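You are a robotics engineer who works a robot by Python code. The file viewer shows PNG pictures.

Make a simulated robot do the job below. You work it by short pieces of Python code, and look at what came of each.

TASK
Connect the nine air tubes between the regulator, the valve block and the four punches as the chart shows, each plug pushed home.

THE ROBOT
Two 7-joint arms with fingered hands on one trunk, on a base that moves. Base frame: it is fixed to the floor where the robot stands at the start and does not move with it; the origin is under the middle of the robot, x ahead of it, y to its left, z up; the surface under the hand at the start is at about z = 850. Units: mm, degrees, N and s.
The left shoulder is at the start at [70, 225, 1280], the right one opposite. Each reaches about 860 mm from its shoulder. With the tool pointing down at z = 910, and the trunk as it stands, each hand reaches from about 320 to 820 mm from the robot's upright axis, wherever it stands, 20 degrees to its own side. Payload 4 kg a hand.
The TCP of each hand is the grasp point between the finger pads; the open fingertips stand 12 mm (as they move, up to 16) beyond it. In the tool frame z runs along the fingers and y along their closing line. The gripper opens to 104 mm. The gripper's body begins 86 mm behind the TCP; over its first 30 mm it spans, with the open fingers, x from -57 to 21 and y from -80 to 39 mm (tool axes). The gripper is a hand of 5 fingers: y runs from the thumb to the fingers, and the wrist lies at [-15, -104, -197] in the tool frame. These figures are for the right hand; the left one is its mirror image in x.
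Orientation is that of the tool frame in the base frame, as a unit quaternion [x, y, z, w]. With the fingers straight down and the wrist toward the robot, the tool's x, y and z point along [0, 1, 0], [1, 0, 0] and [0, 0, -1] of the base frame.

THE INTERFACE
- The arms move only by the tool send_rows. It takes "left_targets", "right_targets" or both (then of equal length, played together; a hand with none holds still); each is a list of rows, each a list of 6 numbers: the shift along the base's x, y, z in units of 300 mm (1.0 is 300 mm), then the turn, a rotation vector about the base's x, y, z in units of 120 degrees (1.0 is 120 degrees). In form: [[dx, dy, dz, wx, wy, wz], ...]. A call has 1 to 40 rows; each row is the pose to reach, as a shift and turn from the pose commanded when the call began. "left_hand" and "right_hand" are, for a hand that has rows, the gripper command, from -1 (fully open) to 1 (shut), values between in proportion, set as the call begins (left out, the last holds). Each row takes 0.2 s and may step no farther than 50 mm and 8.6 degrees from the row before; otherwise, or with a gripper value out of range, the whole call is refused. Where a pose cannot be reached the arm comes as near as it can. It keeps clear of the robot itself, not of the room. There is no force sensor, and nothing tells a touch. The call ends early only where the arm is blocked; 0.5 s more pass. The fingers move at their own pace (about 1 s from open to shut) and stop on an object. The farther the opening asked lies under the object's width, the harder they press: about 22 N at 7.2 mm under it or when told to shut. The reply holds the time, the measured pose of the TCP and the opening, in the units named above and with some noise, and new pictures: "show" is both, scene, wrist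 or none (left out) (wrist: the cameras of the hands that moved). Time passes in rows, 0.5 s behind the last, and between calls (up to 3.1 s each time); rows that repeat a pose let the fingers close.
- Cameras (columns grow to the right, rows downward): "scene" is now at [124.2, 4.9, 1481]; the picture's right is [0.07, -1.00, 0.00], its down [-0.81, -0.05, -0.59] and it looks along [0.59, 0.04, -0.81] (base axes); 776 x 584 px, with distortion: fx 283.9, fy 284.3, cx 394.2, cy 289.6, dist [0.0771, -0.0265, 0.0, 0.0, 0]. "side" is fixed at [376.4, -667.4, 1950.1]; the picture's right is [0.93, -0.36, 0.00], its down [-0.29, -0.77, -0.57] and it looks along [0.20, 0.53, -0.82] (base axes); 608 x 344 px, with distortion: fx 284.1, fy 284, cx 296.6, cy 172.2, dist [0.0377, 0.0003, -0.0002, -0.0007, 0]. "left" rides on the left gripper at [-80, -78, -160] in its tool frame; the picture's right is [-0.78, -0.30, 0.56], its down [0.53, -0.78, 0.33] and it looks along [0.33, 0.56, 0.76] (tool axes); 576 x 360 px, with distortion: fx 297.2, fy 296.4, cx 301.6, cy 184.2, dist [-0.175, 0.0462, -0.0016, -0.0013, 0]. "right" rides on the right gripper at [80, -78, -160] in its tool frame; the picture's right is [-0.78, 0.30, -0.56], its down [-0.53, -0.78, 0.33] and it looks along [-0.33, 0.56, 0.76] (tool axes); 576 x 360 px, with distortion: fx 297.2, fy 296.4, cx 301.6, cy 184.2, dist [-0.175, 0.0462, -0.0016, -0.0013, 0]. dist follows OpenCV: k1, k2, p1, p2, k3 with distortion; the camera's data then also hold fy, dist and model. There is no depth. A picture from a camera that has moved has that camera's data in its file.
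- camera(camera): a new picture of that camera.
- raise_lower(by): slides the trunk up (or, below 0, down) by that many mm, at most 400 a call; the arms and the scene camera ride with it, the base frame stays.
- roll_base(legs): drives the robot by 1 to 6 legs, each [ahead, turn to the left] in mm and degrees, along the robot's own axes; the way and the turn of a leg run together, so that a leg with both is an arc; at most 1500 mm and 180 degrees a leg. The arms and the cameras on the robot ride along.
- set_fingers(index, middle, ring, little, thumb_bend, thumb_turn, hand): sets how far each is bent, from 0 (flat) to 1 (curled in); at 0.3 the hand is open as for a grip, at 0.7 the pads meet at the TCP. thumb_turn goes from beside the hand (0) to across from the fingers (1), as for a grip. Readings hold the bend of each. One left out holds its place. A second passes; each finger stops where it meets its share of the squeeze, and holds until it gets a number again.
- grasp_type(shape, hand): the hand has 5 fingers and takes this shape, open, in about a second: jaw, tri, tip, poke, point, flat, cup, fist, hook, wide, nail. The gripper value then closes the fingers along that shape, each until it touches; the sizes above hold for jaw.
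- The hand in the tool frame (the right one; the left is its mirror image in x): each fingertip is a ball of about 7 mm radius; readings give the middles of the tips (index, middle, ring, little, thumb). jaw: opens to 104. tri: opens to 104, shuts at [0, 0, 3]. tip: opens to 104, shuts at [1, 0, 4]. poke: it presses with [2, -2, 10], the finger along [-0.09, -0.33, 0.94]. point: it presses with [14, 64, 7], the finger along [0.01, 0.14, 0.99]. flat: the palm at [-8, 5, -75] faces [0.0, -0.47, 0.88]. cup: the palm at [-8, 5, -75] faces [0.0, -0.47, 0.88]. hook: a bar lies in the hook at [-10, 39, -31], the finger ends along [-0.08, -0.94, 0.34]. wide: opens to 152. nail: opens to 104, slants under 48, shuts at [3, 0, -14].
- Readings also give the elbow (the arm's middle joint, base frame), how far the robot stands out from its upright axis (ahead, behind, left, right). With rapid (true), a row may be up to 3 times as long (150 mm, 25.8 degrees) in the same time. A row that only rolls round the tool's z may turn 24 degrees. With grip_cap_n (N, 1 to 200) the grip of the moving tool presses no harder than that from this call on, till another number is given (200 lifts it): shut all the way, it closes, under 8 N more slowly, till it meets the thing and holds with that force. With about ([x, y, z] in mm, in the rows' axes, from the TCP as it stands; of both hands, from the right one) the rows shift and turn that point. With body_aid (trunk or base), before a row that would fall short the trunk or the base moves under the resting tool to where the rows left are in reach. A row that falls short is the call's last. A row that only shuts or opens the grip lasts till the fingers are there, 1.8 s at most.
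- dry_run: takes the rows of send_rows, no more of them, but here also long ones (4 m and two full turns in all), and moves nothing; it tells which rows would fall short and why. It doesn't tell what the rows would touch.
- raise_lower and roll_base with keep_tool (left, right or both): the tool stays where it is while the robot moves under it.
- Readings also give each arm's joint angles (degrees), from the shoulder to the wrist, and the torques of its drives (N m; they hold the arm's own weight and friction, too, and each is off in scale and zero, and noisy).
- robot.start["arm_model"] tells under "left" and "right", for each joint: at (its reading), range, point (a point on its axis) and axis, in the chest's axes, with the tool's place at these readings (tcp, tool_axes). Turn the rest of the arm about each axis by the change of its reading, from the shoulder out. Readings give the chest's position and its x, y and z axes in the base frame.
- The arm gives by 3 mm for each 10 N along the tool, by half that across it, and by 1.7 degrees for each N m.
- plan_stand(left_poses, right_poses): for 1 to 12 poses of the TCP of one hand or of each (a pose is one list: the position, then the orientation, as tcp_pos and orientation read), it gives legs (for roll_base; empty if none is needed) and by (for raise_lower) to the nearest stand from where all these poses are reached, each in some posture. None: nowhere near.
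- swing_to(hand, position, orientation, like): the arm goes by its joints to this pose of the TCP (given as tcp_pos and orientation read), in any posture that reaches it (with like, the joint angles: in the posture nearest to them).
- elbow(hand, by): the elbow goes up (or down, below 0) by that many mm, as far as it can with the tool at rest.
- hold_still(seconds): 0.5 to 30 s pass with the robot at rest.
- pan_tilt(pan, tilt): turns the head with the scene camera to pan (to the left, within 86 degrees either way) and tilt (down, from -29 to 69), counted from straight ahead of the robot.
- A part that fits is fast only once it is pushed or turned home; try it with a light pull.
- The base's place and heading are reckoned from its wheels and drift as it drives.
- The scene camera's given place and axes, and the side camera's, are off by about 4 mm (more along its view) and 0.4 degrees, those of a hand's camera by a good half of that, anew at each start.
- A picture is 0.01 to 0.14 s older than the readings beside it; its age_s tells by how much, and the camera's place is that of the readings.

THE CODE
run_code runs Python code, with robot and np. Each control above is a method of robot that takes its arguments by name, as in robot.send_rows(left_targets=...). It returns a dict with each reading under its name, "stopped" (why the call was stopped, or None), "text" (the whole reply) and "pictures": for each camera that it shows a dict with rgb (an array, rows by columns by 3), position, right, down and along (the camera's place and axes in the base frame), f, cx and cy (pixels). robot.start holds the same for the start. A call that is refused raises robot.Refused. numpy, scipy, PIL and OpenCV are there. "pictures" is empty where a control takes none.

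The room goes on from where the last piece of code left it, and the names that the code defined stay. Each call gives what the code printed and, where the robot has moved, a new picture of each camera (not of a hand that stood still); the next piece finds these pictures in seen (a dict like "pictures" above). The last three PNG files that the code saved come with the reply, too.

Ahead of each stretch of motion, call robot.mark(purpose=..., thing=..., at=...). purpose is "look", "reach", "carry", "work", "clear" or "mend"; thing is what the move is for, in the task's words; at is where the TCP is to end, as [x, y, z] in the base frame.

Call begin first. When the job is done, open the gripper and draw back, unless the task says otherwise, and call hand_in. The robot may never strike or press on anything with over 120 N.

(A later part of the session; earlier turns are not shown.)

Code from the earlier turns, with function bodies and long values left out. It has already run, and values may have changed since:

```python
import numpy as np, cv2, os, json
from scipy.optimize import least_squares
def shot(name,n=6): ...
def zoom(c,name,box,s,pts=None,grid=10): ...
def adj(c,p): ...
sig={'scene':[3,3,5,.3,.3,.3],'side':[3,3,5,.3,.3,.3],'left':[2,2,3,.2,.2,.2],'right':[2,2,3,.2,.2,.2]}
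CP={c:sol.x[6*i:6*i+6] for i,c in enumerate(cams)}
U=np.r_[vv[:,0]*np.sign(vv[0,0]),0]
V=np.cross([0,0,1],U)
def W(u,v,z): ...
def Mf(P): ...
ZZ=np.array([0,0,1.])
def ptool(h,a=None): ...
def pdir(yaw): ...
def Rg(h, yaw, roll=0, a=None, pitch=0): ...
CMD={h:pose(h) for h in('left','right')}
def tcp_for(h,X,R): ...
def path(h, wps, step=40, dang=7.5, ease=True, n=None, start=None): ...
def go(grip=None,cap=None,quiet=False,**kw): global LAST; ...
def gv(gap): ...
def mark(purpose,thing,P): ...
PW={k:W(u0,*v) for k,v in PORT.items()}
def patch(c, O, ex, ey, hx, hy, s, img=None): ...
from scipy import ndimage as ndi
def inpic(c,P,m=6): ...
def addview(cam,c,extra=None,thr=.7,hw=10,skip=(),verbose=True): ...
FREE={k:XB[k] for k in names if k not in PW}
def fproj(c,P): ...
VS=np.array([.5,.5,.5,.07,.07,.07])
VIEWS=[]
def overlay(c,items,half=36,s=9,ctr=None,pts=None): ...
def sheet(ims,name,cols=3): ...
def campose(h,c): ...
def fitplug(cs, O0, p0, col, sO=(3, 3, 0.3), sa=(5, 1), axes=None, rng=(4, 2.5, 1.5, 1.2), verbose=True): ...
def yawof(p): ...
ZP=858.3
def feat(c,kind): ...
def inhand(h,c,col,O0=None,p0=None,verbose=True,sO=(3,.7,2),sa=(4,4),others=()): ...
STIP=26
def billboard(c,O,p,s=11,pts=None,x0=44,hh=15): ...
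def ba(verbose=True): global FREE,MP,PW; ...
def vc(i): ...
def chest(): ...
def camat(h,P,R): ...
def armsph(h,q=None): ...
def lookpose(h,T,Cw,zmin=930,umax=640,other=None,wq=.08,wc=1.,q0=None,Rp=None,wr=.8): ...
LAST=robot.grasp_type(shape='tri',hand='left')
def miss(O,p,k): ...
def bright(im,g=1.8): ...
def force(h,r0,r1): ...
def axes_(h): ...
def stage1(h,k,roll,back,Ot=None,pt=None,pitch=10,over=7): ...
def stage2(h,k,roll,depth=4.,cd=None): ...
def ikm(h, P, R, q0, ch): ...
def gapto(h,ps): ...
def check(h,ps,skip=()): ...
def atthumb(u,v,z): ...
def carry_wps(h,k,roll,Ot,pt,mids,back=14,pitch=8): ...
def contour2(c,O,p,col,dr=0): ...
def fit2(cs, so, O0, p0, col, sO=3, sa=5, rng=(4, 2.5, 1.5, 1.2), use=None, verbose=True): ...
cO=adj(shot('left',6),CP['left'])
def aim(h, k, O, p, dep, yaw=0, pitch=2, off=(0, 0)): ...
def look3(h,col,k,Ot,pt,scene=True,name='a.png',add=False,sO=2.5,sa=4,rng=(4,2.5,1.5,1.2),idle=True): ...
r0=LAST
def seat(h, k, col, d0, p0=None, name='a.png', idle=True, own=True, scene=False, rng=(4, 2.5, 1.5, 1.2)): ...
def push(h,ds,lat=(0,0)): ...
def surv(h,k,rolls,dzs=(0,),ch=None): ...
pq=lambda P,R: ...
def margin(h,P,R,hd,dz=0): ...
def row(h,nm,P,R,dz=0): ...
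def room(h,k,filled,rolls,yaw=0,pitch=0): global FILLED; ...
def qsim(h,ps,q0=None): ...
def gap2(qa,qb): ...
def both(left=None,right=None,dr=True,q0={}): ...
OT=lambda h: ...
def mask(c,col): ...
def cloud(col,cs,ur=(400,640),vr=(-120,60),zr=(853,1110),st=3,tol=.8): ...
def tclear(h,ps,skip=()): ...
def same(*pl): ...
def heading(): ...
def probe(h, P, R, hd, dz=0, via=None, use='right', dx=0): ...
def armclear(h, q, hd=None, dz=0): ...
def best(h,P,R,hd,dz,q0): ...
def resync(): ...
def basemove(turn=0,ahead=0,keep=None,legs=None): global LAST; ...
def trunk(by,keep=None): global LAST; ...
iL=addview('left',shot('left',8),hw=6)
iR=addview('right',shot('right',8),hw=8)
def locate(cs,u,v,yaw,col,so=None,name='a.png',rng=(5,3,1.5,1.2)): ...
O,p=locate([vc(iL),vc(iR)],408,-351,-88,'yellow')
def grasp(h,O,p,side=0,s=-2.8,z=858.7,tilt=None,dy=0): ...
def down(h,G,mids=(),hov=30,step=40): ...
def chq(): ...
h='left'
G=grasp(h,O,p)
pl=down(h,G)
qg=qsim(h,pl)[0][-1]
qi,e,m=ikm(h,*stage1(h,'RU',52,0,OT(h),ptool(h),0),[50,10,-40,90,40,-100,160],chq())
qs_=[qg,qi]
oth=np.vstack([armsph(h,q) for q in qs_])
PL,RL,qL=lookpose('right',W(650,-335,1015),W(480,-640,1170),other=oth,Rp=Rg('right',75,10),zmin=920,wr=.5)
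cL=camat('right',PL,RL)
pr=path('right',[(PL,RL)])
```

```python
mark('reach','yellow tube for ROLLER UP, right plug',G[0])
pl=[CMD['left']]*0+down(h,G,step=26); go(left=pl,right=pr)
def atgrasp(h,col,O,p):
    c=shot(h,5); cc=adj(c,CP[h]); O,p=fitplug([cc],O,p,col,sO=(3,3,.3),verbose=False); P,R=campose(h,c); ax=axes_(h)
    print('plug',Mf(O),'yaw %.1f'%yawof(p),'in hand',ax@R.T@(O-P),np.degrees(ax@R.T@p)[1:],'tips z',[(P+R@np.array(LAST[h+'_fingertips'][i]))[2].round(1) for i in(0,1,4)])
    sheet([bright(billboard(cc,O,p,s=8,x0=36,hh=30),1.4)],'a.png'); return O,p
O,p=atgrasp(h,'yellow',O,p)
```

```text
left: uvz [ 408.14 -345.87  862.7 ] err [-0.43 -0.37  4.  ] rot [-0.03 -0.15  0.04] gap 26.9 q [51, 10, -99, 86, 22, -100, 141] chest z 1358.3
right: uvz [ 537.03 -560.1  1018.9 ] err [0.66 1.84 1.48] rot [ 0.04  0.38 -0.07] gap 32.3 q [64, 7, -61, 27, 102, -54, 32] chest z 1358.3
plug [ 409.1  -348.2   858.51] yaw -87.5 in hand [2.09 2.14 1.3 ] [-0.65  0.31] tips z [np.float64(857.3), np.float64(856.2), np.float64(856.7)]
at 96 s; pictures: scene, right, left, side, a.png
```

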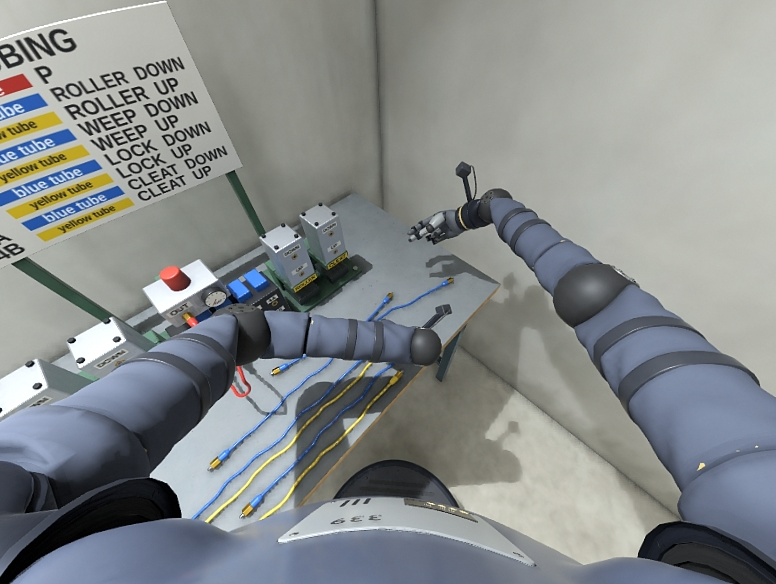

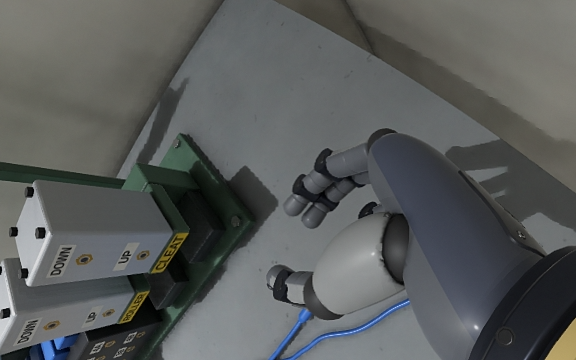

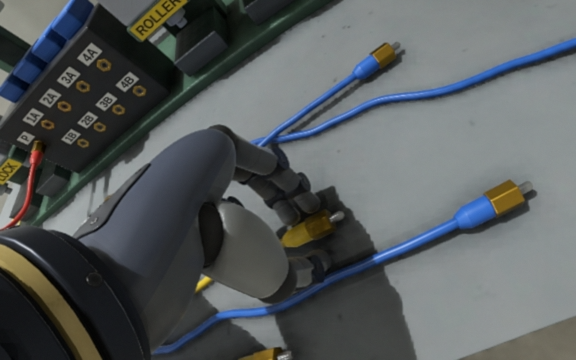

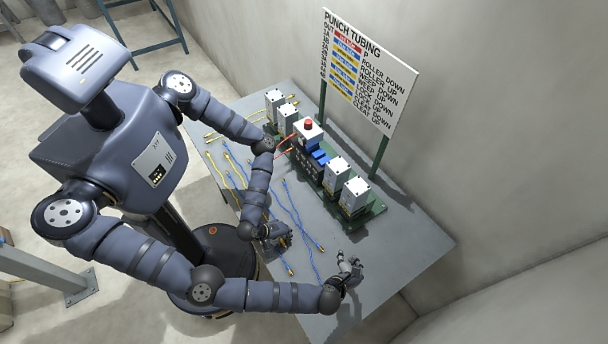

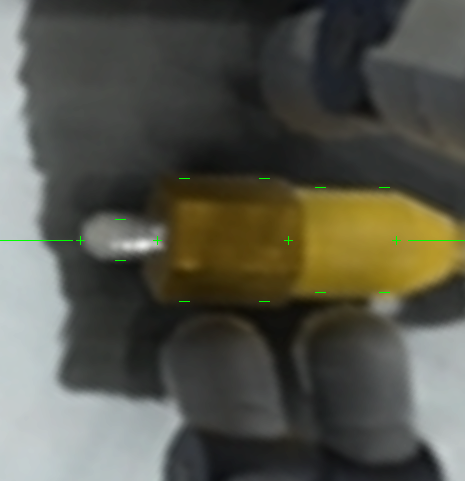

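```python
def carry(h,k,roll,G,mids,back=14,pitch=1,step=38,Ot=None,pt=None,lift=(7,16)):
    Ot=OT(h) if Ot is None else Ot; pt=ptool(h) if pt is None else pt; P,R=G
    l=[(P+ZZ*z,R) for z in lift]
    return l+path(h,carry_wps(h,k,roll,Ot,pt,mids,back,pitch),step=step,start=l[-1])
G2=(G[0]-ZZ*1+0.8*G[1][:,1],G[1])
ps=carry(h,'RU',54,G2,[(410,-400,900,-87,3,0),(475,-415,945,-60,22,0),(565,-340,980,-22,45,0)])
qs=both(ps); print([armclear(h,q)[1][0] for q in qs['left']])
```

```text
left 19 margin 14 end q [  15   17   -5  105   23 -100  156] clear (27.7, 'R', 22)
arms apart 88 at 7
['every row is in reach']
[85, 101, 112, 128, 127, 123, 121, 119, 115, 108, 90, 67, 51, 45, 37, 37, 35, 35, 34]
at 96 s; pictures: scene, side
```

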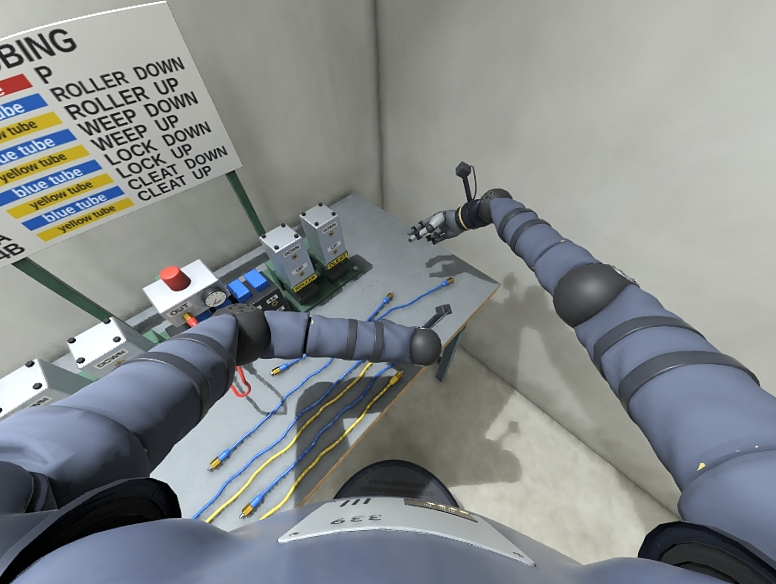

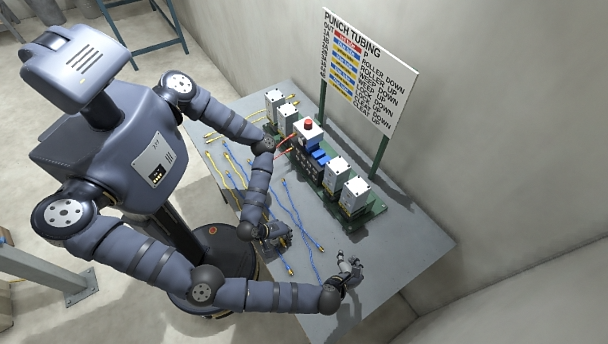

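```python
def shut(h,G,n=3):
    go(**{h:[G]*n},grip=1); c=shot(h,4); P,R=campose(h,c); print(LAST[h+'_fingertips']); return 10<LAST[h+'_finger_gap']<20
def ov(h,Ot,pt,k,name='b.png'):
    o='left' if h=='right' else 'right'; c1=shot(h,3); P,R=campose(h,c1); it=[(P+R@Ot,R@pt)]
    sheet([overlay(adj(c1,CP[h]),it,half=36,s=7,pts=[PW[k]]),overlay(adj(shot(o,4),CP[o]),it,half=28,s=9,pts=[PW[k]]),overlay(adj(shot('scene',4),CP['scene']),it,half=21,s=12,pts=[PW[k]])],name,3)
if shut(h,G2):
    mark('carry','yellow tube, plug to ROLLER UP',ps[-1][0]); go(left=ps)
    Ot,pt=OT(h),ptool(h); ov(h,Ot,pt,'RU'); Ot,pt,O,p=look3(h,'yellow','RU',Ot,pt,add=True)
```

```text
left: uvz [ 407.68 -347.51  863.9 ] err [-1.69 -2.05  6.19] rot [-0.34  0.04  0.03] gap 4.0 q [51, 10, -99, 86, 22, -100, 141] chest z 1359.6
[[-8.9, 8.8, 5.0], [7.8, 10.2, 3.6], [25.1, -6.6, -56.3], [36.3, -8.6, -62.4], [1.2, -18.9, 4.7]]
at 97 s; pictures: scene, left, side
```

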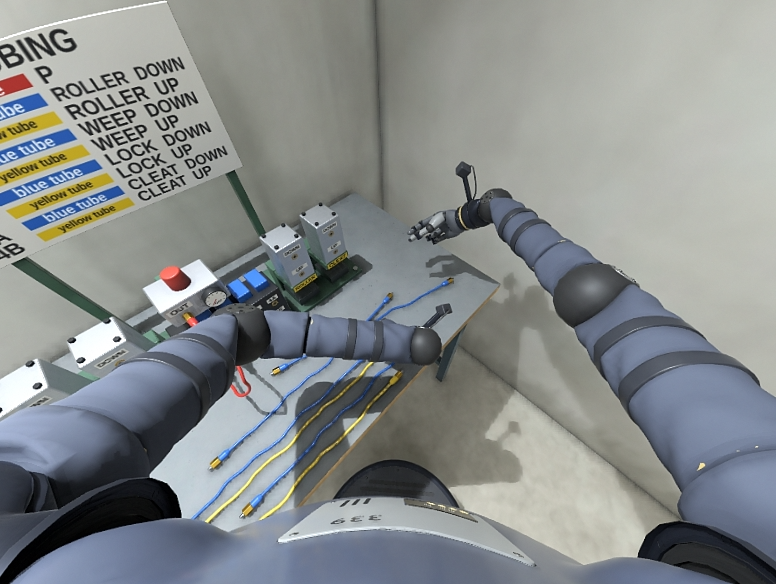

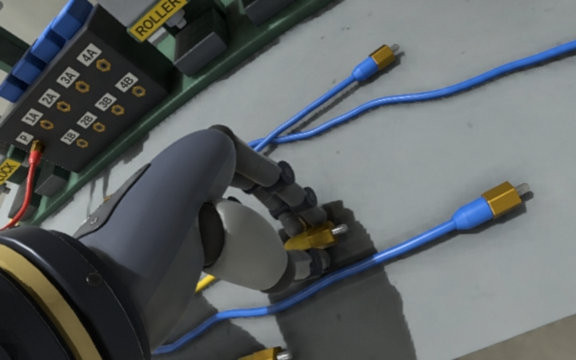

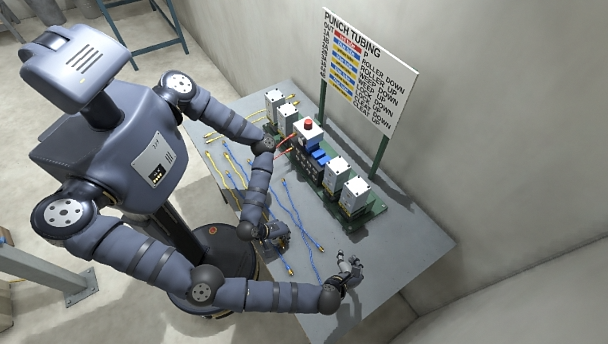

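```python
c1=shot(h,6); Ot,pt,O,p=inhand(h,c1,'yellow',np.array([2.5,-3,4])@axes_(h),sO=(2,3,1))
print(LAST['left_bend'], LAST['left_finger_gap'], c1['r']['left_finger_gap'], c1['r']['left_fingertips'])
sheet([bright(zoom(c1,None,(230,140,370,290),6,grid=0),1.5),bright(zoom(cO,None,(230,140,370,290),6,grid=0),1.5)],'a.png',2)
```

```text
plug [ 404.31 -348.63  857.46] yaw -95.1 pitch -0.7 x [-2.41  0.18 -0.16 -8.32  0.95 -0.26] sd [0.35 0.43 0.95 0.97 2.2 ] n [33] cost 46.0
left in hand (p,y,d): joint [ 0.09 -2.82  3.84] dir deg [-8.24  0.94] | index [9.37 8.8  4.04] middle [-7.38 10.2   4.4 ] thumb [ -0.7 -18.9   4.8]
Traceback (most recent call last):
  File "code96", line 2, in <module>
    print(LAST['left_bend'], LAST['left_finger_gap'], c1['r']['left_finger_gap'], c1['r']['left_fingertips'])
                                                      ~~~~~~~^^^^^^^^^^^^^^^^^^^
KeyError: 'left_finger_gap'
at 97 s; pictures: none, as the robot has not moved
```

```python
print(LAST['left_bend'], LAST['left_finger_gap'])
sheet([bright(zoom(c1,None,(230,140,370,290),6,grid=0),1.5),bright(zoom(cO,None,(230,140,370,290),6,grid=0),1.5)],'a.png',2)
```

```text
[0.67, 0.67, 0.95, 0.96, 0.67, 1.0] 4.0
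at 97 s; pictures: a.png
```

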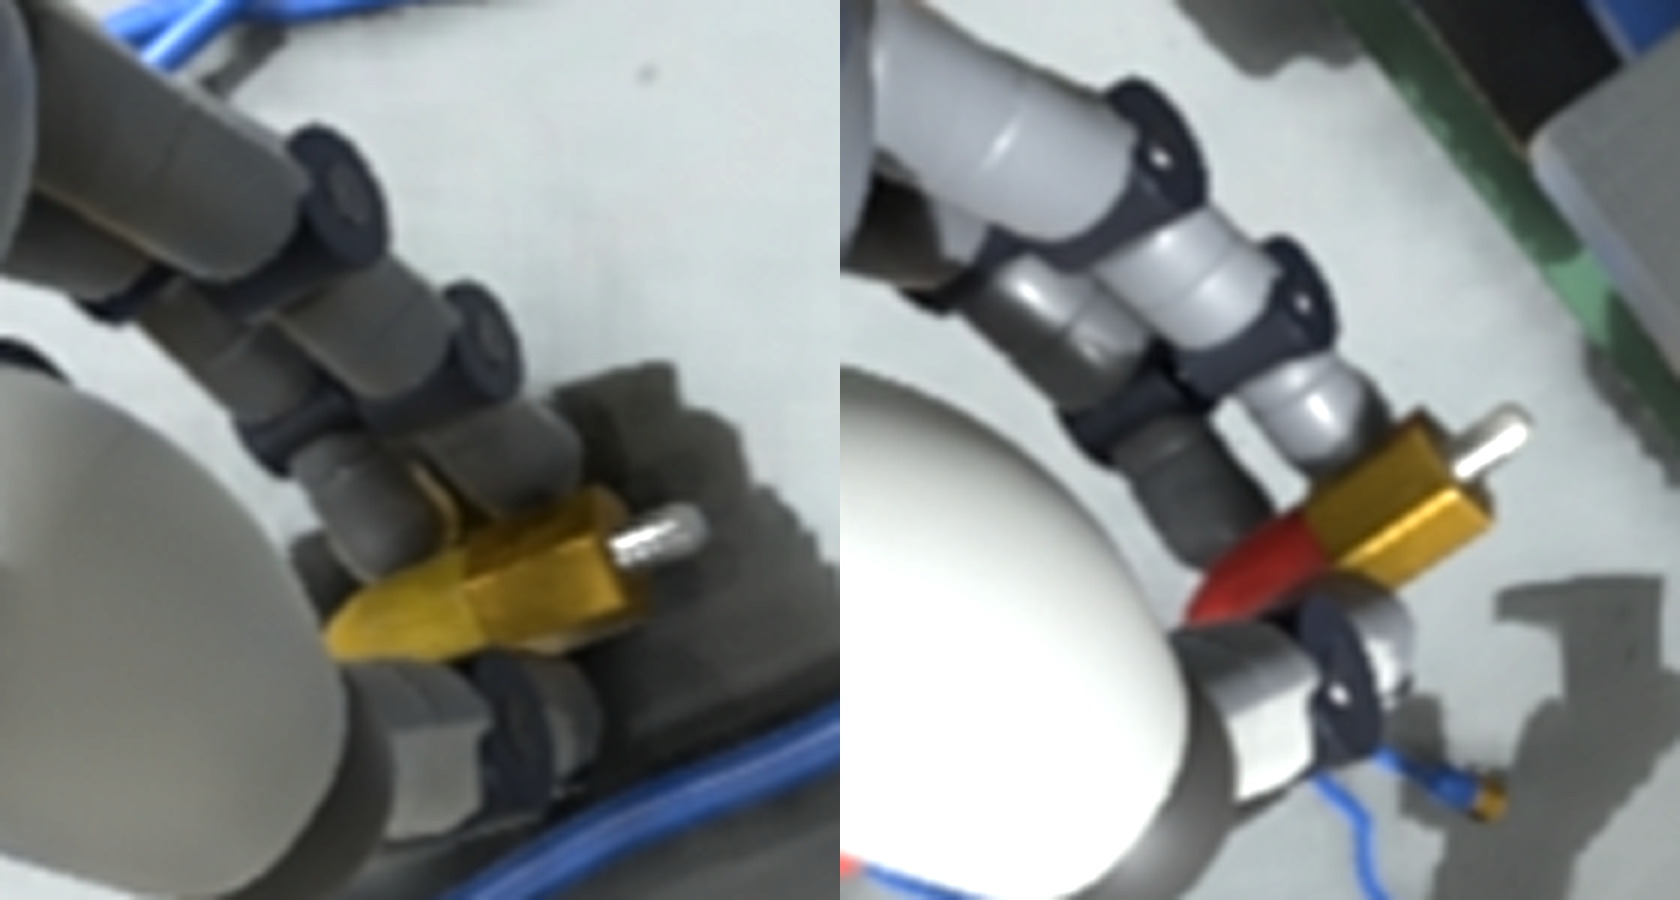

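```python
print(c1['spread'], Mf(campose(h,c1)[0]))
G3=(G2[0]+ZZ*3.3-1.5*G2[1][:,1],G2[1]); mark('mend','yellow tube, right plug',G3[0]); go(left=[G3])
c1=shot(h,6); print(Mf(campose(h,c1)[0]),LAST['left_bend'],LAST['left_fingertips']); Ot,pt,O,p=inhand(h,c1,'yellow',np.array([2.5,-2,4])@axes_(h),sO=(2,3,1))
sheet([bright(zoom(c1,None,(230,140,370,290),5,grid=0),1.5)],'a.png',2)
```

```text
[0. 0. 0.] [ 407.06 -348.36  861.35]
left: uvz [ 407.05 -347.58  863.4 ] err [-0.82 -2.04  2.41] rot [-0.34  0.04  0.03] gap 3.7 q [51, 10, -99, 86, 22, -100, 142] chest z 1358.9
[ 405.86 -347.81  860.77] [0.68, 0.68, 0.99, 1.0, 0.66, 1.0] [[-13.3, 6.4, 5.2], [9.3, 10.3, 4.5], [24.7, -7.0, -60.7], [36.3, -8.0, -67.2], [0.5, -16.8, 3.6]]
plug [ 405.16 -347.95  856.77] yaw -105.0 pitch -3.4 x [ -2.43   1.21  -0.01 -18.99   3.63  -0.64] sd [0.36 0.44 0.95 1.   2.65] n [30] cost 61.9
left in hand (p,y,d): joint [ 0.07 -0.79  3.99] dir deg [-17.99   3.44] | index [13.77  6.4   3.78] middle [-8.78 10.3   5.45] thumb [ -0.12 -16.8    3.63]
at 97 s; pictures: scene, side, a.png
```

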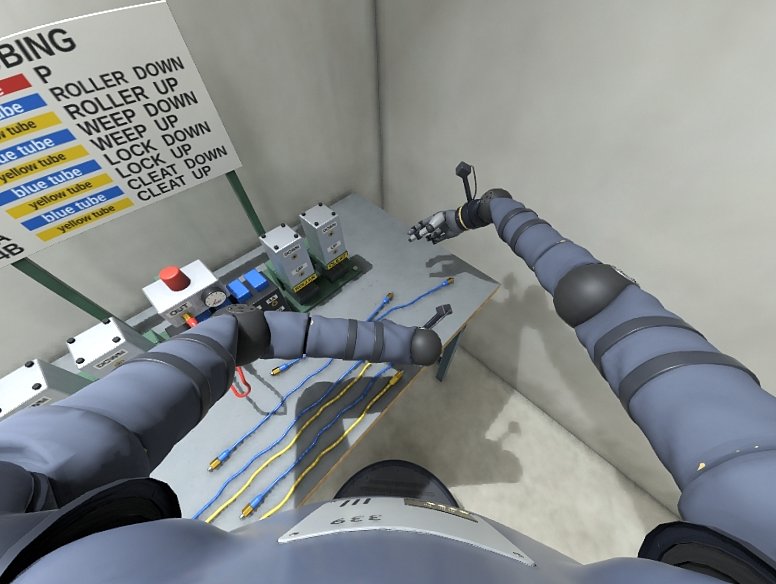

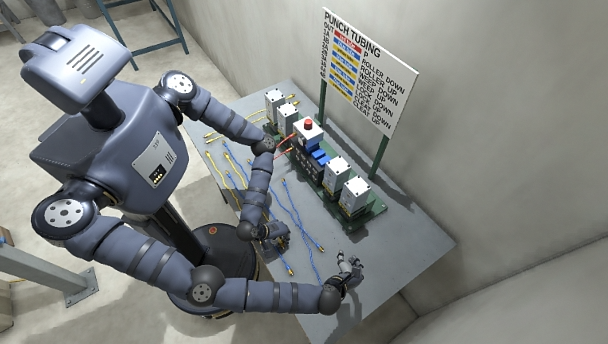

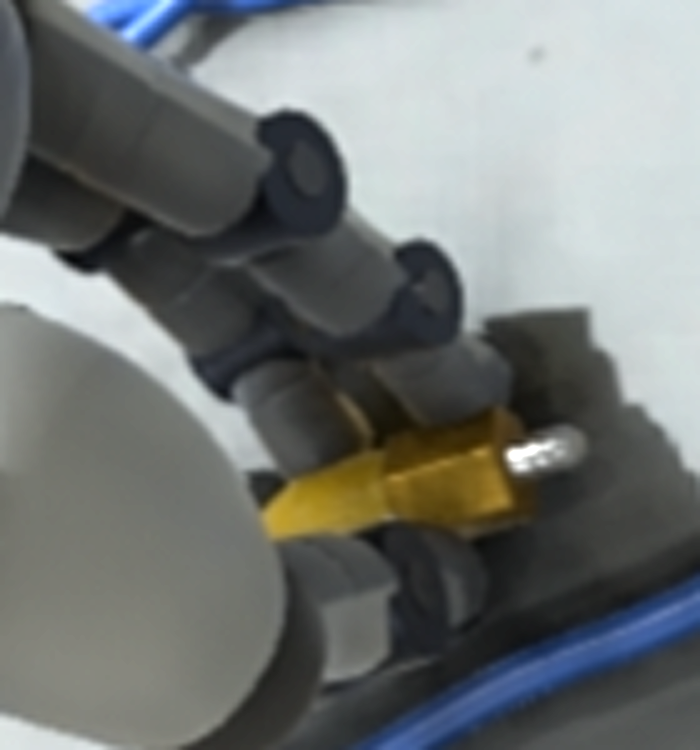

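```python
r_a=LAST; R=Rg(h,-91,-1); P=G3[0].copy(); P[2]=863.0; mark('mend','yellow tube, right plug',P)
go(left=[(P,R)]*2,grip=gv(27)); print('dF',force(h,r_a,LAST),LAST['left_bend'],LAST['left_fingertips'])
O,p=atgrasp(h,'yellow',O+ZZ*(ZP-O[2]),pdir(-95))
```

```text
left: uvz [ 407.74 -346.29  861.3 ] err [-0.13 -0.75 -1.7 ] rot [0.05 0.12 0.11] gap 21.7 q [52, 11, -100, 88, 21, -99, 139] chest z 1359.0
dF [ 0.98 -2.08  2.79] [0.61, 0.61, 0.98, 0.99, 0.59, 1.0] [[-13.1, 18.0, 3.8], [10.1, 18.9, 4.0], [24.7, -7.4, -60.0], [36.4, -8.0, -65.7], [1.3, -23.1, 3.1]]
plug [ 403.75 -348.64  858.32] yaw -93.8 in hand [ 1.46 -2.37  3.21] [-2.82 -0.39] tips z [np.float64(859.4), np.float64(856.9), np.float64(858.0)]
at 99 s; pictures: scene, left, side, a.png
```

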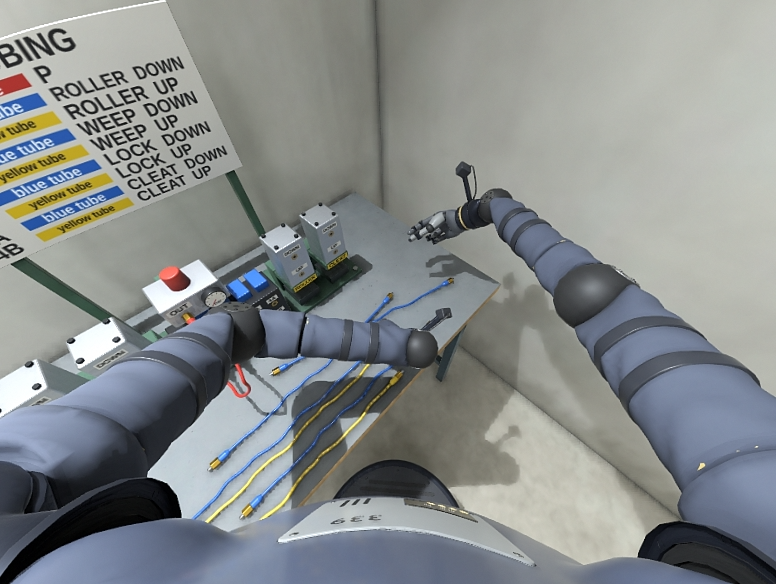

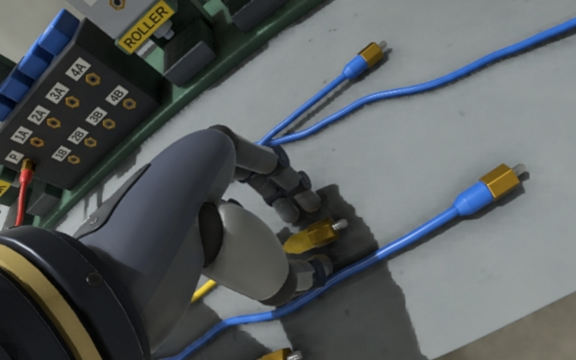

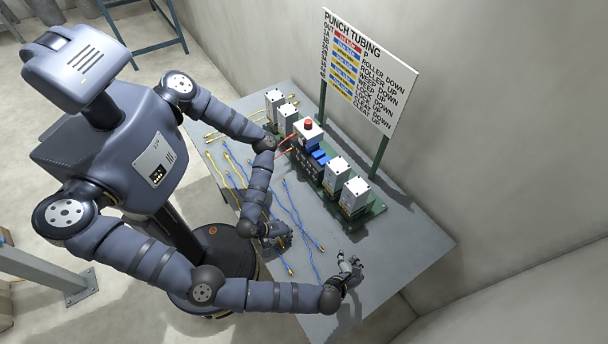

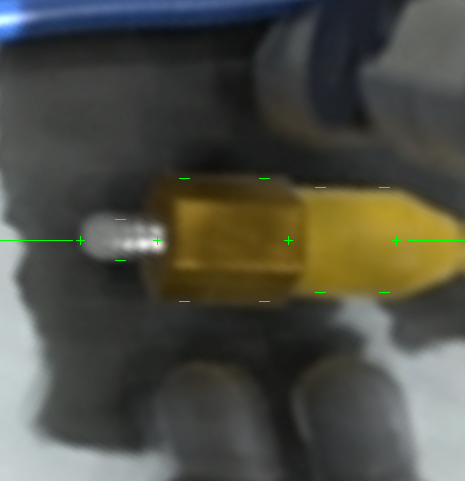

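```python
G=grasp(h,O,p,side=13,z=860.0,dy=1); print(Mf(G[0]),Mf(CMD[h][0]))
G=grasp(h,O,p,side=7.5,z=860.0,dy=1); go(left=[G]); G2=(G[0]-5.5*G[1][:,1],G[1])
go(left=[G2]*3,grip=1); print(LAST['left_bend'],LAST['left_fingertips'])
c1=shot(h,6); Ot,pt,O,p=inhand(h,c1,'yellow',np.array([2.5,0,4])@axes_(h),sO=(2,3,1))
sheet([bright(zoom(c1,None,(230,140,370,290),5,grid=0),1.5)],'a.png',2)
```

```text
[ 416.88 -345.78  860.  ] [ 407.87 -345.54  863.  ]
left: uvz [ 409.96 -346.88  862.7 ] err [-1.43 -1.37  2.7 ] rot [-0.12 -0.12  0.1 ] gap 29.5 q [52, 12, -100, 89, 21, -97, 138] chest z 1359.1
left: uvz [ 405.96 -346.01  860.6 ] err [ 0.06 -0.78  0.7 ] rot [-0.23 -0.35  0.19] gap 17.6 q [52, 11, -102, 89, 21, -98, 139] chest z 1358.8
[0.65, 0.66, 1.0, 1.0, 0.64, 1.0] [[-8.8, 15.5, 2.8], [9.4, 14.9, 2.3], [24.5, -5.6, -64.5], [36.7, -5.3, -70.2], [-0.1, -10.5, 1.3]]
plug [ 410.02 -347.75  855.67] yaw -99.8 pitch 0.1 x [-1.98  4.   -0.61 -7.05  0.01  0.13] sd [0.3  0.48 0.95 1.03 1.86] n [26] cost 31.6
left in hand (p,y,d): joint [0.52 4.   3.39] dir deg [-6.99  0.01] | index [ 9.04 15.5   1.86] middle [-9.11 14.9   3.27] thumb [  0.24 -10.5    1.28]
at 100 s; pictures: scene, left, side, a.png
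```

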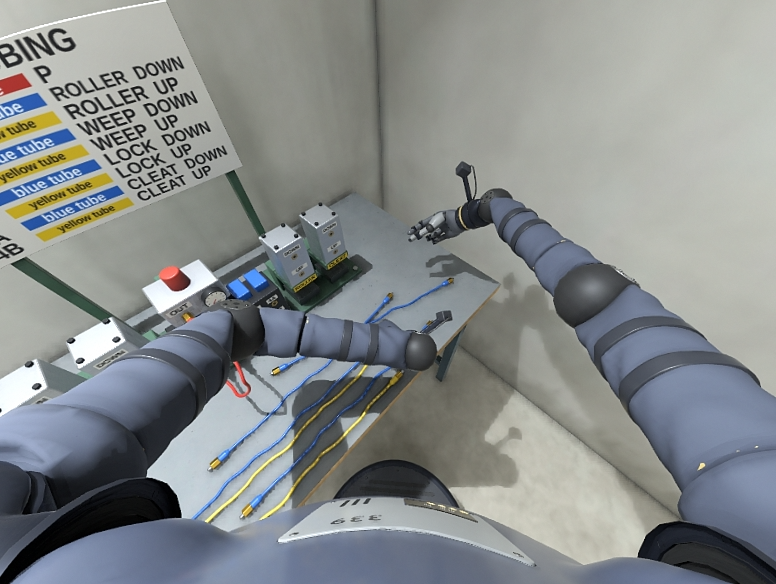

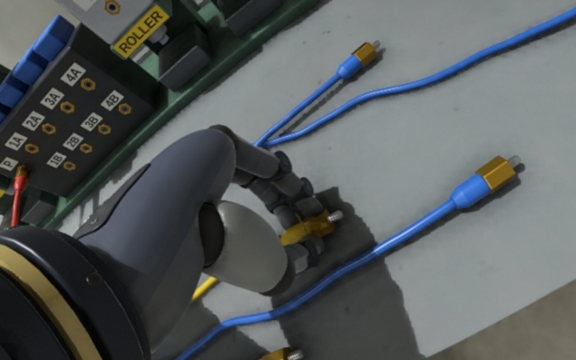

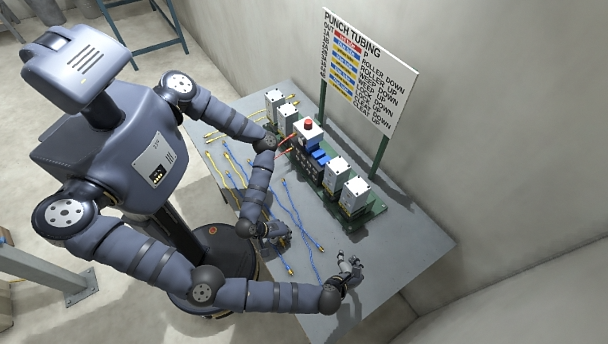

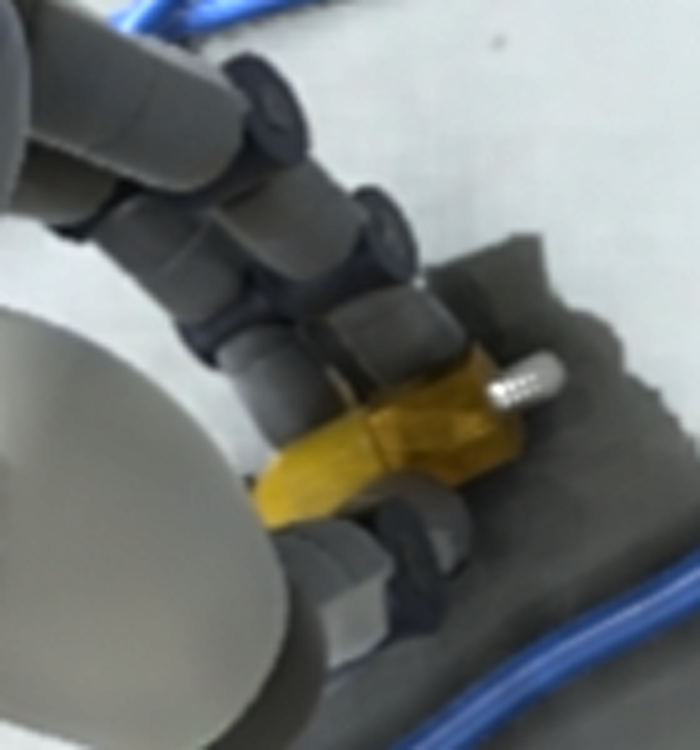

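```python
OT=lambda h:np.array([2.,1.2,4.])@axes_(h)
ps=carry(h,'RU',54,G2,[(410,-400,900,-87,3,0),(475,-415,945,-60,22,0),(565,-340,980,-22,45,0)])
mark('carry','yellow tube, plug to ROLLER UP',ps[-1][0]); go(left=ps); print(LAST['left_fingertips'])
Ot,pt=OT(h),ptool(h); ov(h,Ot,pt,'RU'); Ot,pt,O,p=look3(h,'yellow','RU',Ot,pt,add=True)
```

```text
left: uvz [ 625.12 -282.12  989.8 ] err [-1.   -0.54  1.65] rot [0.17 0.21 0.17] gap 14.0 q [20, 34, -23, 106, 39, -91, 172] chest z 1359.3
[[-9.4, 13.6, 2.9], [8.8, 14.2, 3.1], [25.2, -5.1, -65.9], [36.5, -4.6, -69.7], [-1.3, -10.3, 1.8]]
tip-port [-17.61  -3.58   2.86] yaw 0.4 pitch 3.1 | in hand [0.06 1.37 5.4 ] [-1.73 -1.53] | shifts [1.8, 0.1, 0.3] ports [5, 13]
at 105 s; pictures: scene, left, side, b.png, a.png
```

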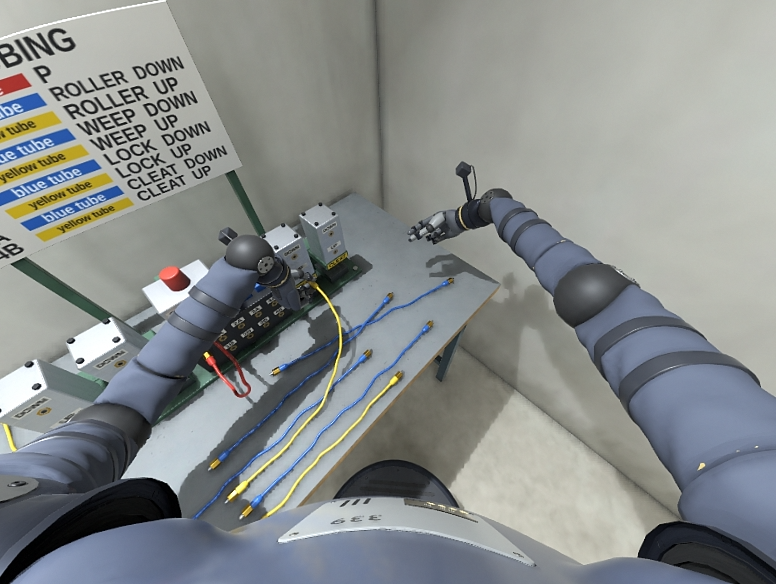

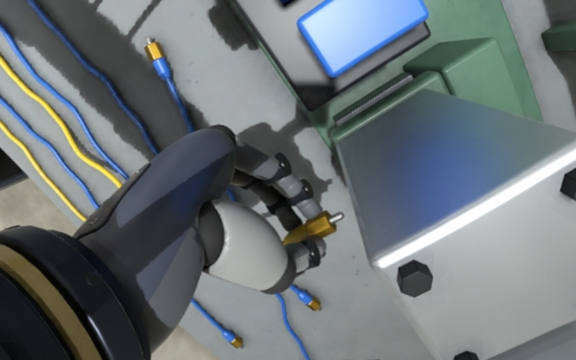

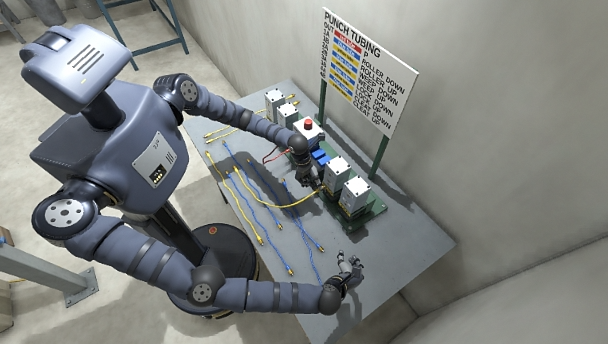

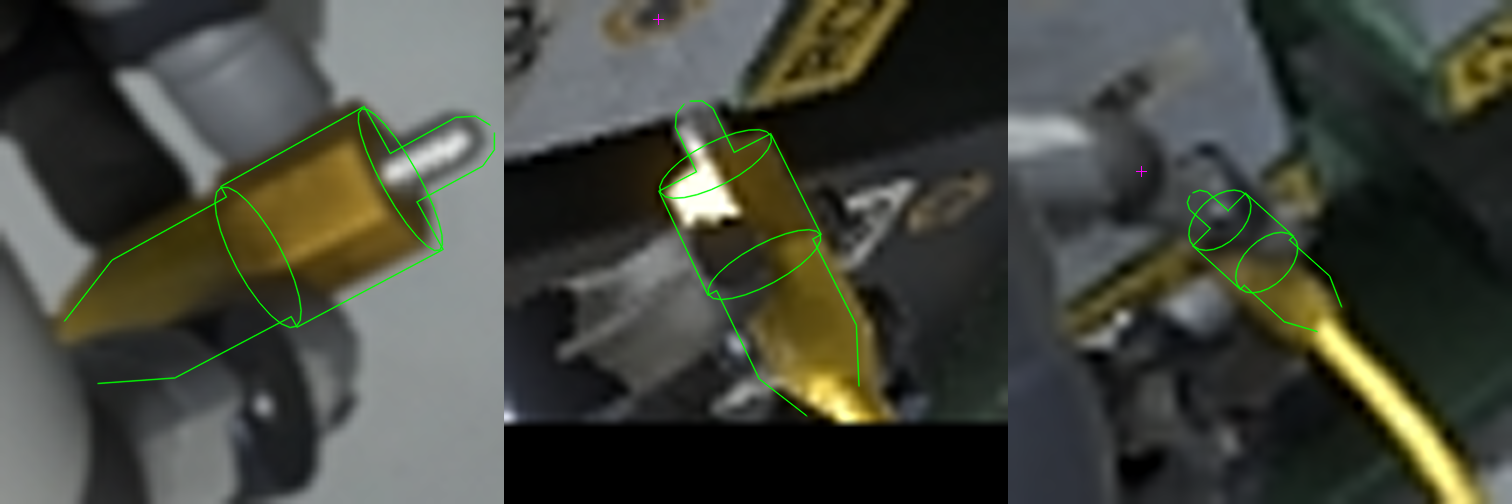

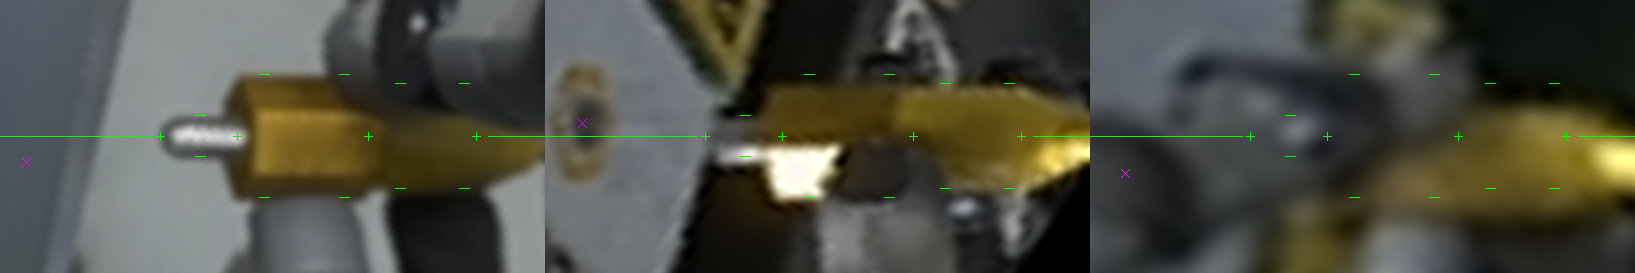

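```python
print({k:Mf(v).round(1).tolist() for k,v in FREE.items()}); print(len(VIEWS),[(v['cam'],len(v['obs']),v['ep']) for v in VIEWS])
ims=[]
for i in range(len(VIEWS)):
    c=vc(i)
    for k in('RU',):
        ctr=PW[k]+W(36,0,0); ctr[2]=1099
        if inpic(c,ctr) and c['position'][2]>1150 and VIEWS[i]['cam']!='side' and len(ims)<12 and i%2==0:
            ims.append(patch(c,ctr,-V,-U,45,45,4)); print(i,VIEWS[i]['cam'],Mf(c['position']).round())
cO=adj(shot('left',6),CP['left']); ims.append(patch(cO,ctr,-V,-U,45,45,4)); sheet(ims,'a.png',5)
```

```text
{'cBL': [731.7, -369.3, 1092.1], 'cBR': [732.1, -421.8, 1092.0], 'cFL': [679.4, -369.4, 1092.2], 'cFR': [679.6, -421.7, 1092.2], 'knob': [707.7, -75.3, 1139.8], 'lBL': [732.9, 101.9, 1090.8], 'lBR': [730.5, 49.4, 1092.8], 'lFL': [678.9, 101.4, 1092.6], 'lFR': [678.7, 49.3, 1093.0], 'pFR': [668.9, -450.3, 870.6], 'rBL': [730.8, -258.9, 1092.9], 'rBR': [732.3, -311.1, 1091.7], 'rFL': [679.6, -259.0, 1092.0], 'rFR': [679.4, -311.0, 1092.4], 'wBR': [729.7, 158.5, 1094.5], 'wFL': [679.9, 211.8, 1091.7], 'wFR': [679.8, 159.8, 1091.8]}
29 [('scene', 36, 0), ('side', 17, 0), ('left', 20, 0), ('right', 21, 0), ('right', 14, 0), ('scene', 17, 0), ('right', 16, 0), ('right', 11, 0), ('right', 1, 0), ('right', 10, 0), ('right', 10, 0), ('right', 7, 0), ('right', 0, 0), ('scene', 9, 1), ('left', 7, 1), ('left', 5, 1), ('left', 3, 1), ('left', 2, 1), ('right', 14, 1), ('scene', 16, 1), ('left', 6, 1), ('left', 6, 1), ('right', 11, 1), ('scene', 12, 1), ('scene', 5, 2), ('left', 9, 2), ('right', 11, 2), ('right', 5, 2), ('scene', 13, 2)]
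0 scene [ 127.  -20. 1477.]
4 right [ 444. -206. 1381.]
6 right [ 408. -316. 1253.]
18 right [ 512. -364. 1249.]
22 right [ 513. -364. 1249.]
24 scene [ 175. -114. 1555.]
26 right [ 215. -552. 1328.]
28 scene [ 175. -114. 1556.]
at 105 s; pictures: a.png
```

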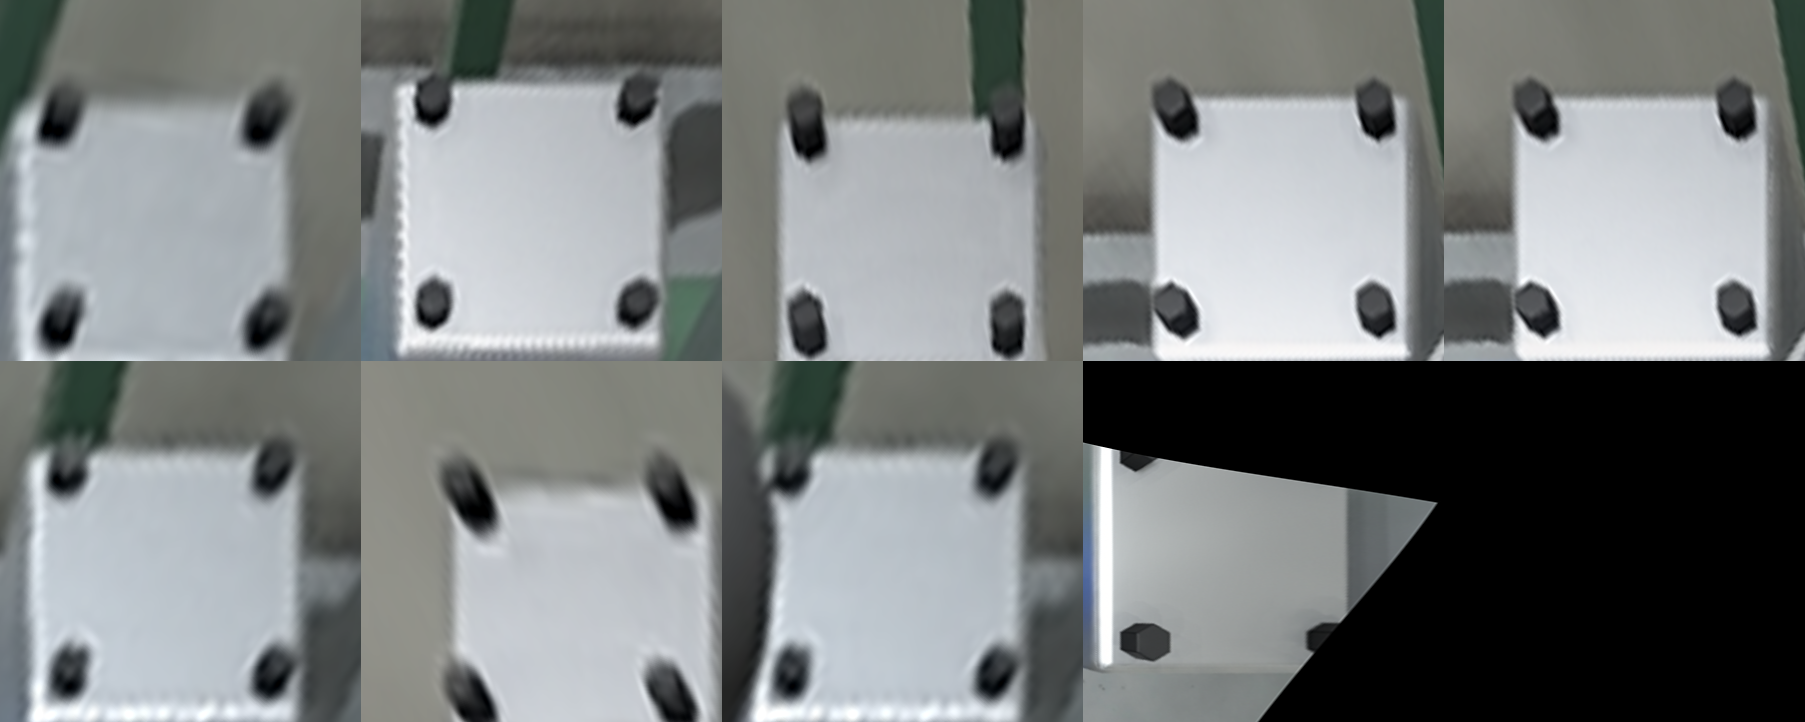

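```python
print(VS,sig)
def bolts():
    o={}
    for k in 'WLRC':
        for nm,du,dv in(('FL',11.3,26.05),('FR',11.3,-26.05),('BL',63.4,26.05),('BR',63.4,-26.05)): o[k.lower()+nm]=PW[k+'D']+W(du,dv,41.8)
    return o
B_=bolts(); print(np.mean([Mf(FREE[k]-B_[k]) for k in FREE if k in B_ and k[1]=='F'],0),{k:Mf(FREE[k]-B_[k]).round(1).tolist() for k in FREE if k in B_ and k[1]=='F'})
def findbolt(c,P):
    vd=P-c['position']; vd/=np.linalg.norm(vd); e1=np.cross(vd,c['down']); e1/=np.linalg.norm(e1); e2=np.cross(vd,e1); s=8
    uv=fproj(c,P[None])[0]; r=7*c['f']/np.linalg.norm(P-c['position'])
    if not(inpic(c,P) and r<uv[0]<c['rgb'].shape[1]-r and r<uv[1]<c['rgb'].shape[0]-r): return None
    im=patch(c,P,e1,e2,10,10,s).astype(float).mean(-1); lo=np.percentile(im,5); hi=np.percentile(im,75)
    if hi-lo<40: return None
    lab,n=ndi.label(im<(lo+hi)/2+5); k=lab[10*s,10*s]
    if not k: return None
    m=ndi.binary_fill_holes(lab==k); A=m.sum()/s/s
    if m[0].any() or m[-1].any() or m[:,0].any() or m[:,-1].any() or not 45<A<110: return None
    y,x=ndi.center_of_mass(m); return fproj(c,(P+e1*(x/s-10)+e2*(y/s-10))[None])[0]
def fixcam(c,extra={},st=1.3,sr=.15,verbose=True):
    X=[];o=[];nm=[]
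    for k,P in bolts().items():
        if np.linalg.norm(P-c['position'])<260:
            q=findbolt(c,P)
            if q is not None: X.append(P); o.append(q); nm.append(k)
    for k,(P,q) in extra.items(): X.append(P); o.append(q); nm.append(k)
    if not X: return c,0
    X=np.array(X); o=np.array(o); w=np.hypot(.3,.35*c['f']/np.linalg.norm(X-c['position'],axis=1))[:,None]
    s=least_squares(lambda x:np.r_[x[:3]/st,x[3:]/sr,((fproj(adj(c,x),X)-o)/w).ravel()],np.zeros(6)); c2=adj(c,s.x)
    if verbose: print('bolts',nm,'before',(fproj(c,X)-o).round(1).tolist(),'shift',Mf(c2['position']-c['position']),s.x[3:])
    return c2,len(X)
cF,n=fixcam(cO); cI=vc(len(VIEWS)-2); cS=vc(len(VIEWS)-1); P,R=campose(h,shot(h,1))
O,p,Os=fit2([cF,cI],[.7,.4],P+R@OT(h),R@ptool(h),'yellow',rng=(2.5,1.5,1.2)); print('tip-port',Mf(O+p*STIP-PW['RU']))
sheet([billboard(c,o,p,pts=[PW['RU']],x0=46,s=8,hh=17) for c,o in zip((cF,cI,cS),Os+[O])],'a.png',3)
```

```text
[0.5  0.5  0.5  0.07 0.07 0.07] {'scene': [3, 3, 5, 0.3, 0.3, 0.3], 'side': [3, 3, 5, 0.3, 0.3, 0.3], 'left': [2, 2, 3, 0.2, 0.2, 0.2], 'right': [2, 2, 3, 0.2, 0.2, 0.2]}
[-0.5  -0.11  0.16] {'cFL': [-0.5, -0.5, 0.1], 'cFR': [-0.3, -0.7, 0.1], 'lFL': [-1.1, 0.0, 0.6], 'lFR': [-1.2, 0.0, 0.9], 'rFL': [-0.3, -0.3, -0.1], 'rFR': [-0.6, -0.2, 0.4], 'wFL': [0.0, 0.3, -0.3], 'wFR': [-0.1, 0.5, -0.3]}
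bolts ['rFL'] before [[-1.0, -8.1]] shift [ 0.75  1.37 -1.42] [ 0.04 -0.01 -0.01]
plug [ 626.65 -285.49  985.05] yaw 0.7 pitch 3.8 sd [0.46 0.61 0.49 0.6  0.75] shifts [ 0.44  0.01 -0.14  0.05] n [27, 28] cost 64
tip-port [-16.03  -0.39   1.31]
at 105 s; pictures: a.png
```

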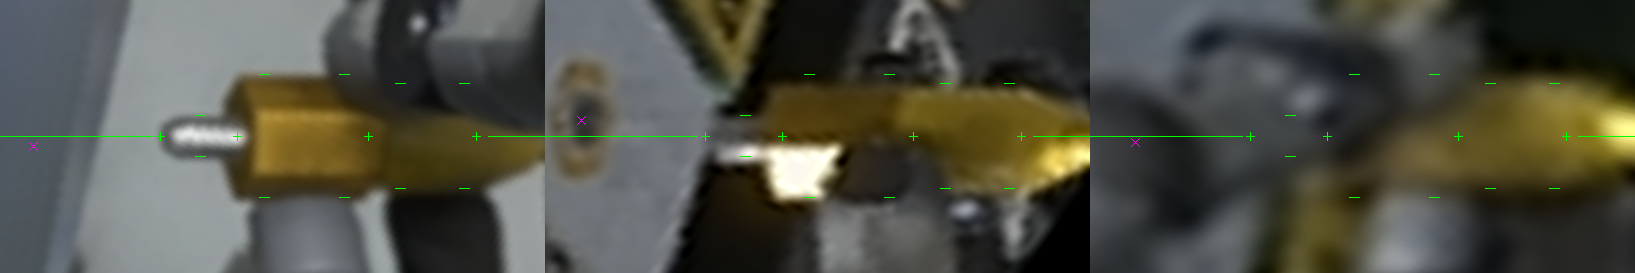

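```python
_feat0=feat
def feat(c,kind):
    if kind not in('brass','yellow'): return _feat0(c,kind)
    key='h_'+kind
    if key not in c:
        im=c['rgb'].astype(np.float32); c[key]=np.maximum(_feat0(c,kind),.2*np.clip((im[...,0]-215)/30,0,1)*np.clip((im[...,0]-im[...,2]-2)/10,0,1))
    return c[key]
O,p,Os=fit2([cF,cI],[.7,.4],O,p,'yellow',rng=(2,1.5,1.2)); print('tip-port',Mf(O+p*STIP-PW['RU']))
def enter(h,k,O,p,thing,deps=(-9,-4,0,3,6),pitch=2,yaw=0,off=(0,0)):
    global r0
    r0=LAST; ps=[aim(h,k,O,p,d,yaw,pitch,off) for d in deps]; mark('work',thing,ps[-1][0]); go(**{h:ps}); print('F',force(h,r0,LAST),LAST[h+'_fingertips'])
def seat(h,k,col,d0,p0=None,name='a.png',idle=True,own=True,scene=False,rng=(4,2.5,1.5,1.2),smax=11):
    o='left' if h=='right' else 'right'; cs=[];so=[];use=[]; p0=U if p0 is None else p0; c1=None
    if own: c1=shot(h,5); c0=adj(c1,CP[h]); cF,n=fixcam(c0,verbose=False); cs.append(cF); so.append(.7 if n else 1.3); use.append(lambda s:s<smax)
    for nm,on,s_ in((o,idle,.4),('scene',scene,.6)):
        if on:
            i=addview(nm,shot(nm,6),hw=4,verbose=False,skip=(k,)); ba(False); cs.append(vc(i)); VIEWS.pop(i); so.append(s_); use.append((lambda s:s<smax) if nm!='scene' else (lambda s:s<1))
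    O,p,Os=fit2(cs,so,PW[k]+p0*(d0-STIP),p0,col,3,4,rng,use,verbose=False)
    m,t=miss(O,p,k); s='depth %.1f miss %s yaw %.1f pitch %.1f shifts %s'%(STIP-t,m.round(1),yawof(p),np.degrees(np.arcsin(p[2])),[round(float(np.linalg.norm(x-O)),1) for x in Os])
    if c1 is not None:
        P,R=campose(h,c1); ax=axes_(h); s+=' | in hand %s %s'%((ax@R.T@(Os[0]-P-(cF['position']-c0['position']))).round(1),np.degrees(ax@R.T@p)[1:].round(0))
    print(s); sheet([billboard(c,x,p,pts=[PW[k]],x0=36,s=8,hh=17) for c,x in zip(cs,Os)],name,3)
    return STIP-t,O,p
enter(h,'RU',O,p,'yellow tube, plug into ROLLER UP'); d,O,p=seat(h,'RU','yellow',3.5)
```

```text
plug [ 626.61 -285.33  984.91] yaw 1.1 pitch 4.2 sd [0.45 0.61 0.49 0.59 0.76] shifts [ 0.46 -0.19 -0.14  0.09] n [27, 30] cost 61
tip-port [-16.09  -0.09   1.36]
left: uvz [ 645.02 -282.33  987.3 ] err [-3.11 -0.86 -0.51] rot [ 0.31 -0.01  0.06] gap 14.3 q [21, 32, -18, 100, 40, -92, 166] chest z 1358.5
F [ 6.69  1.   -1.7 ] [[-8.2, 14.4, 3.2], [8.2, 14.1, 3.3], [25.2, -5.1, -65.9], [36.5, -4.6, -69.7], [-0.4, -10.2, 2.1]]
depth 2.8 miss [ 4.5 -0.8] yaw 6.6 pitch 2.6 shifts [0.9, 0.3] | in hand [0.6 2.9 1.7] [ 1. -8.]
at 106 s; pictures: scene, left, side, a.png
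```

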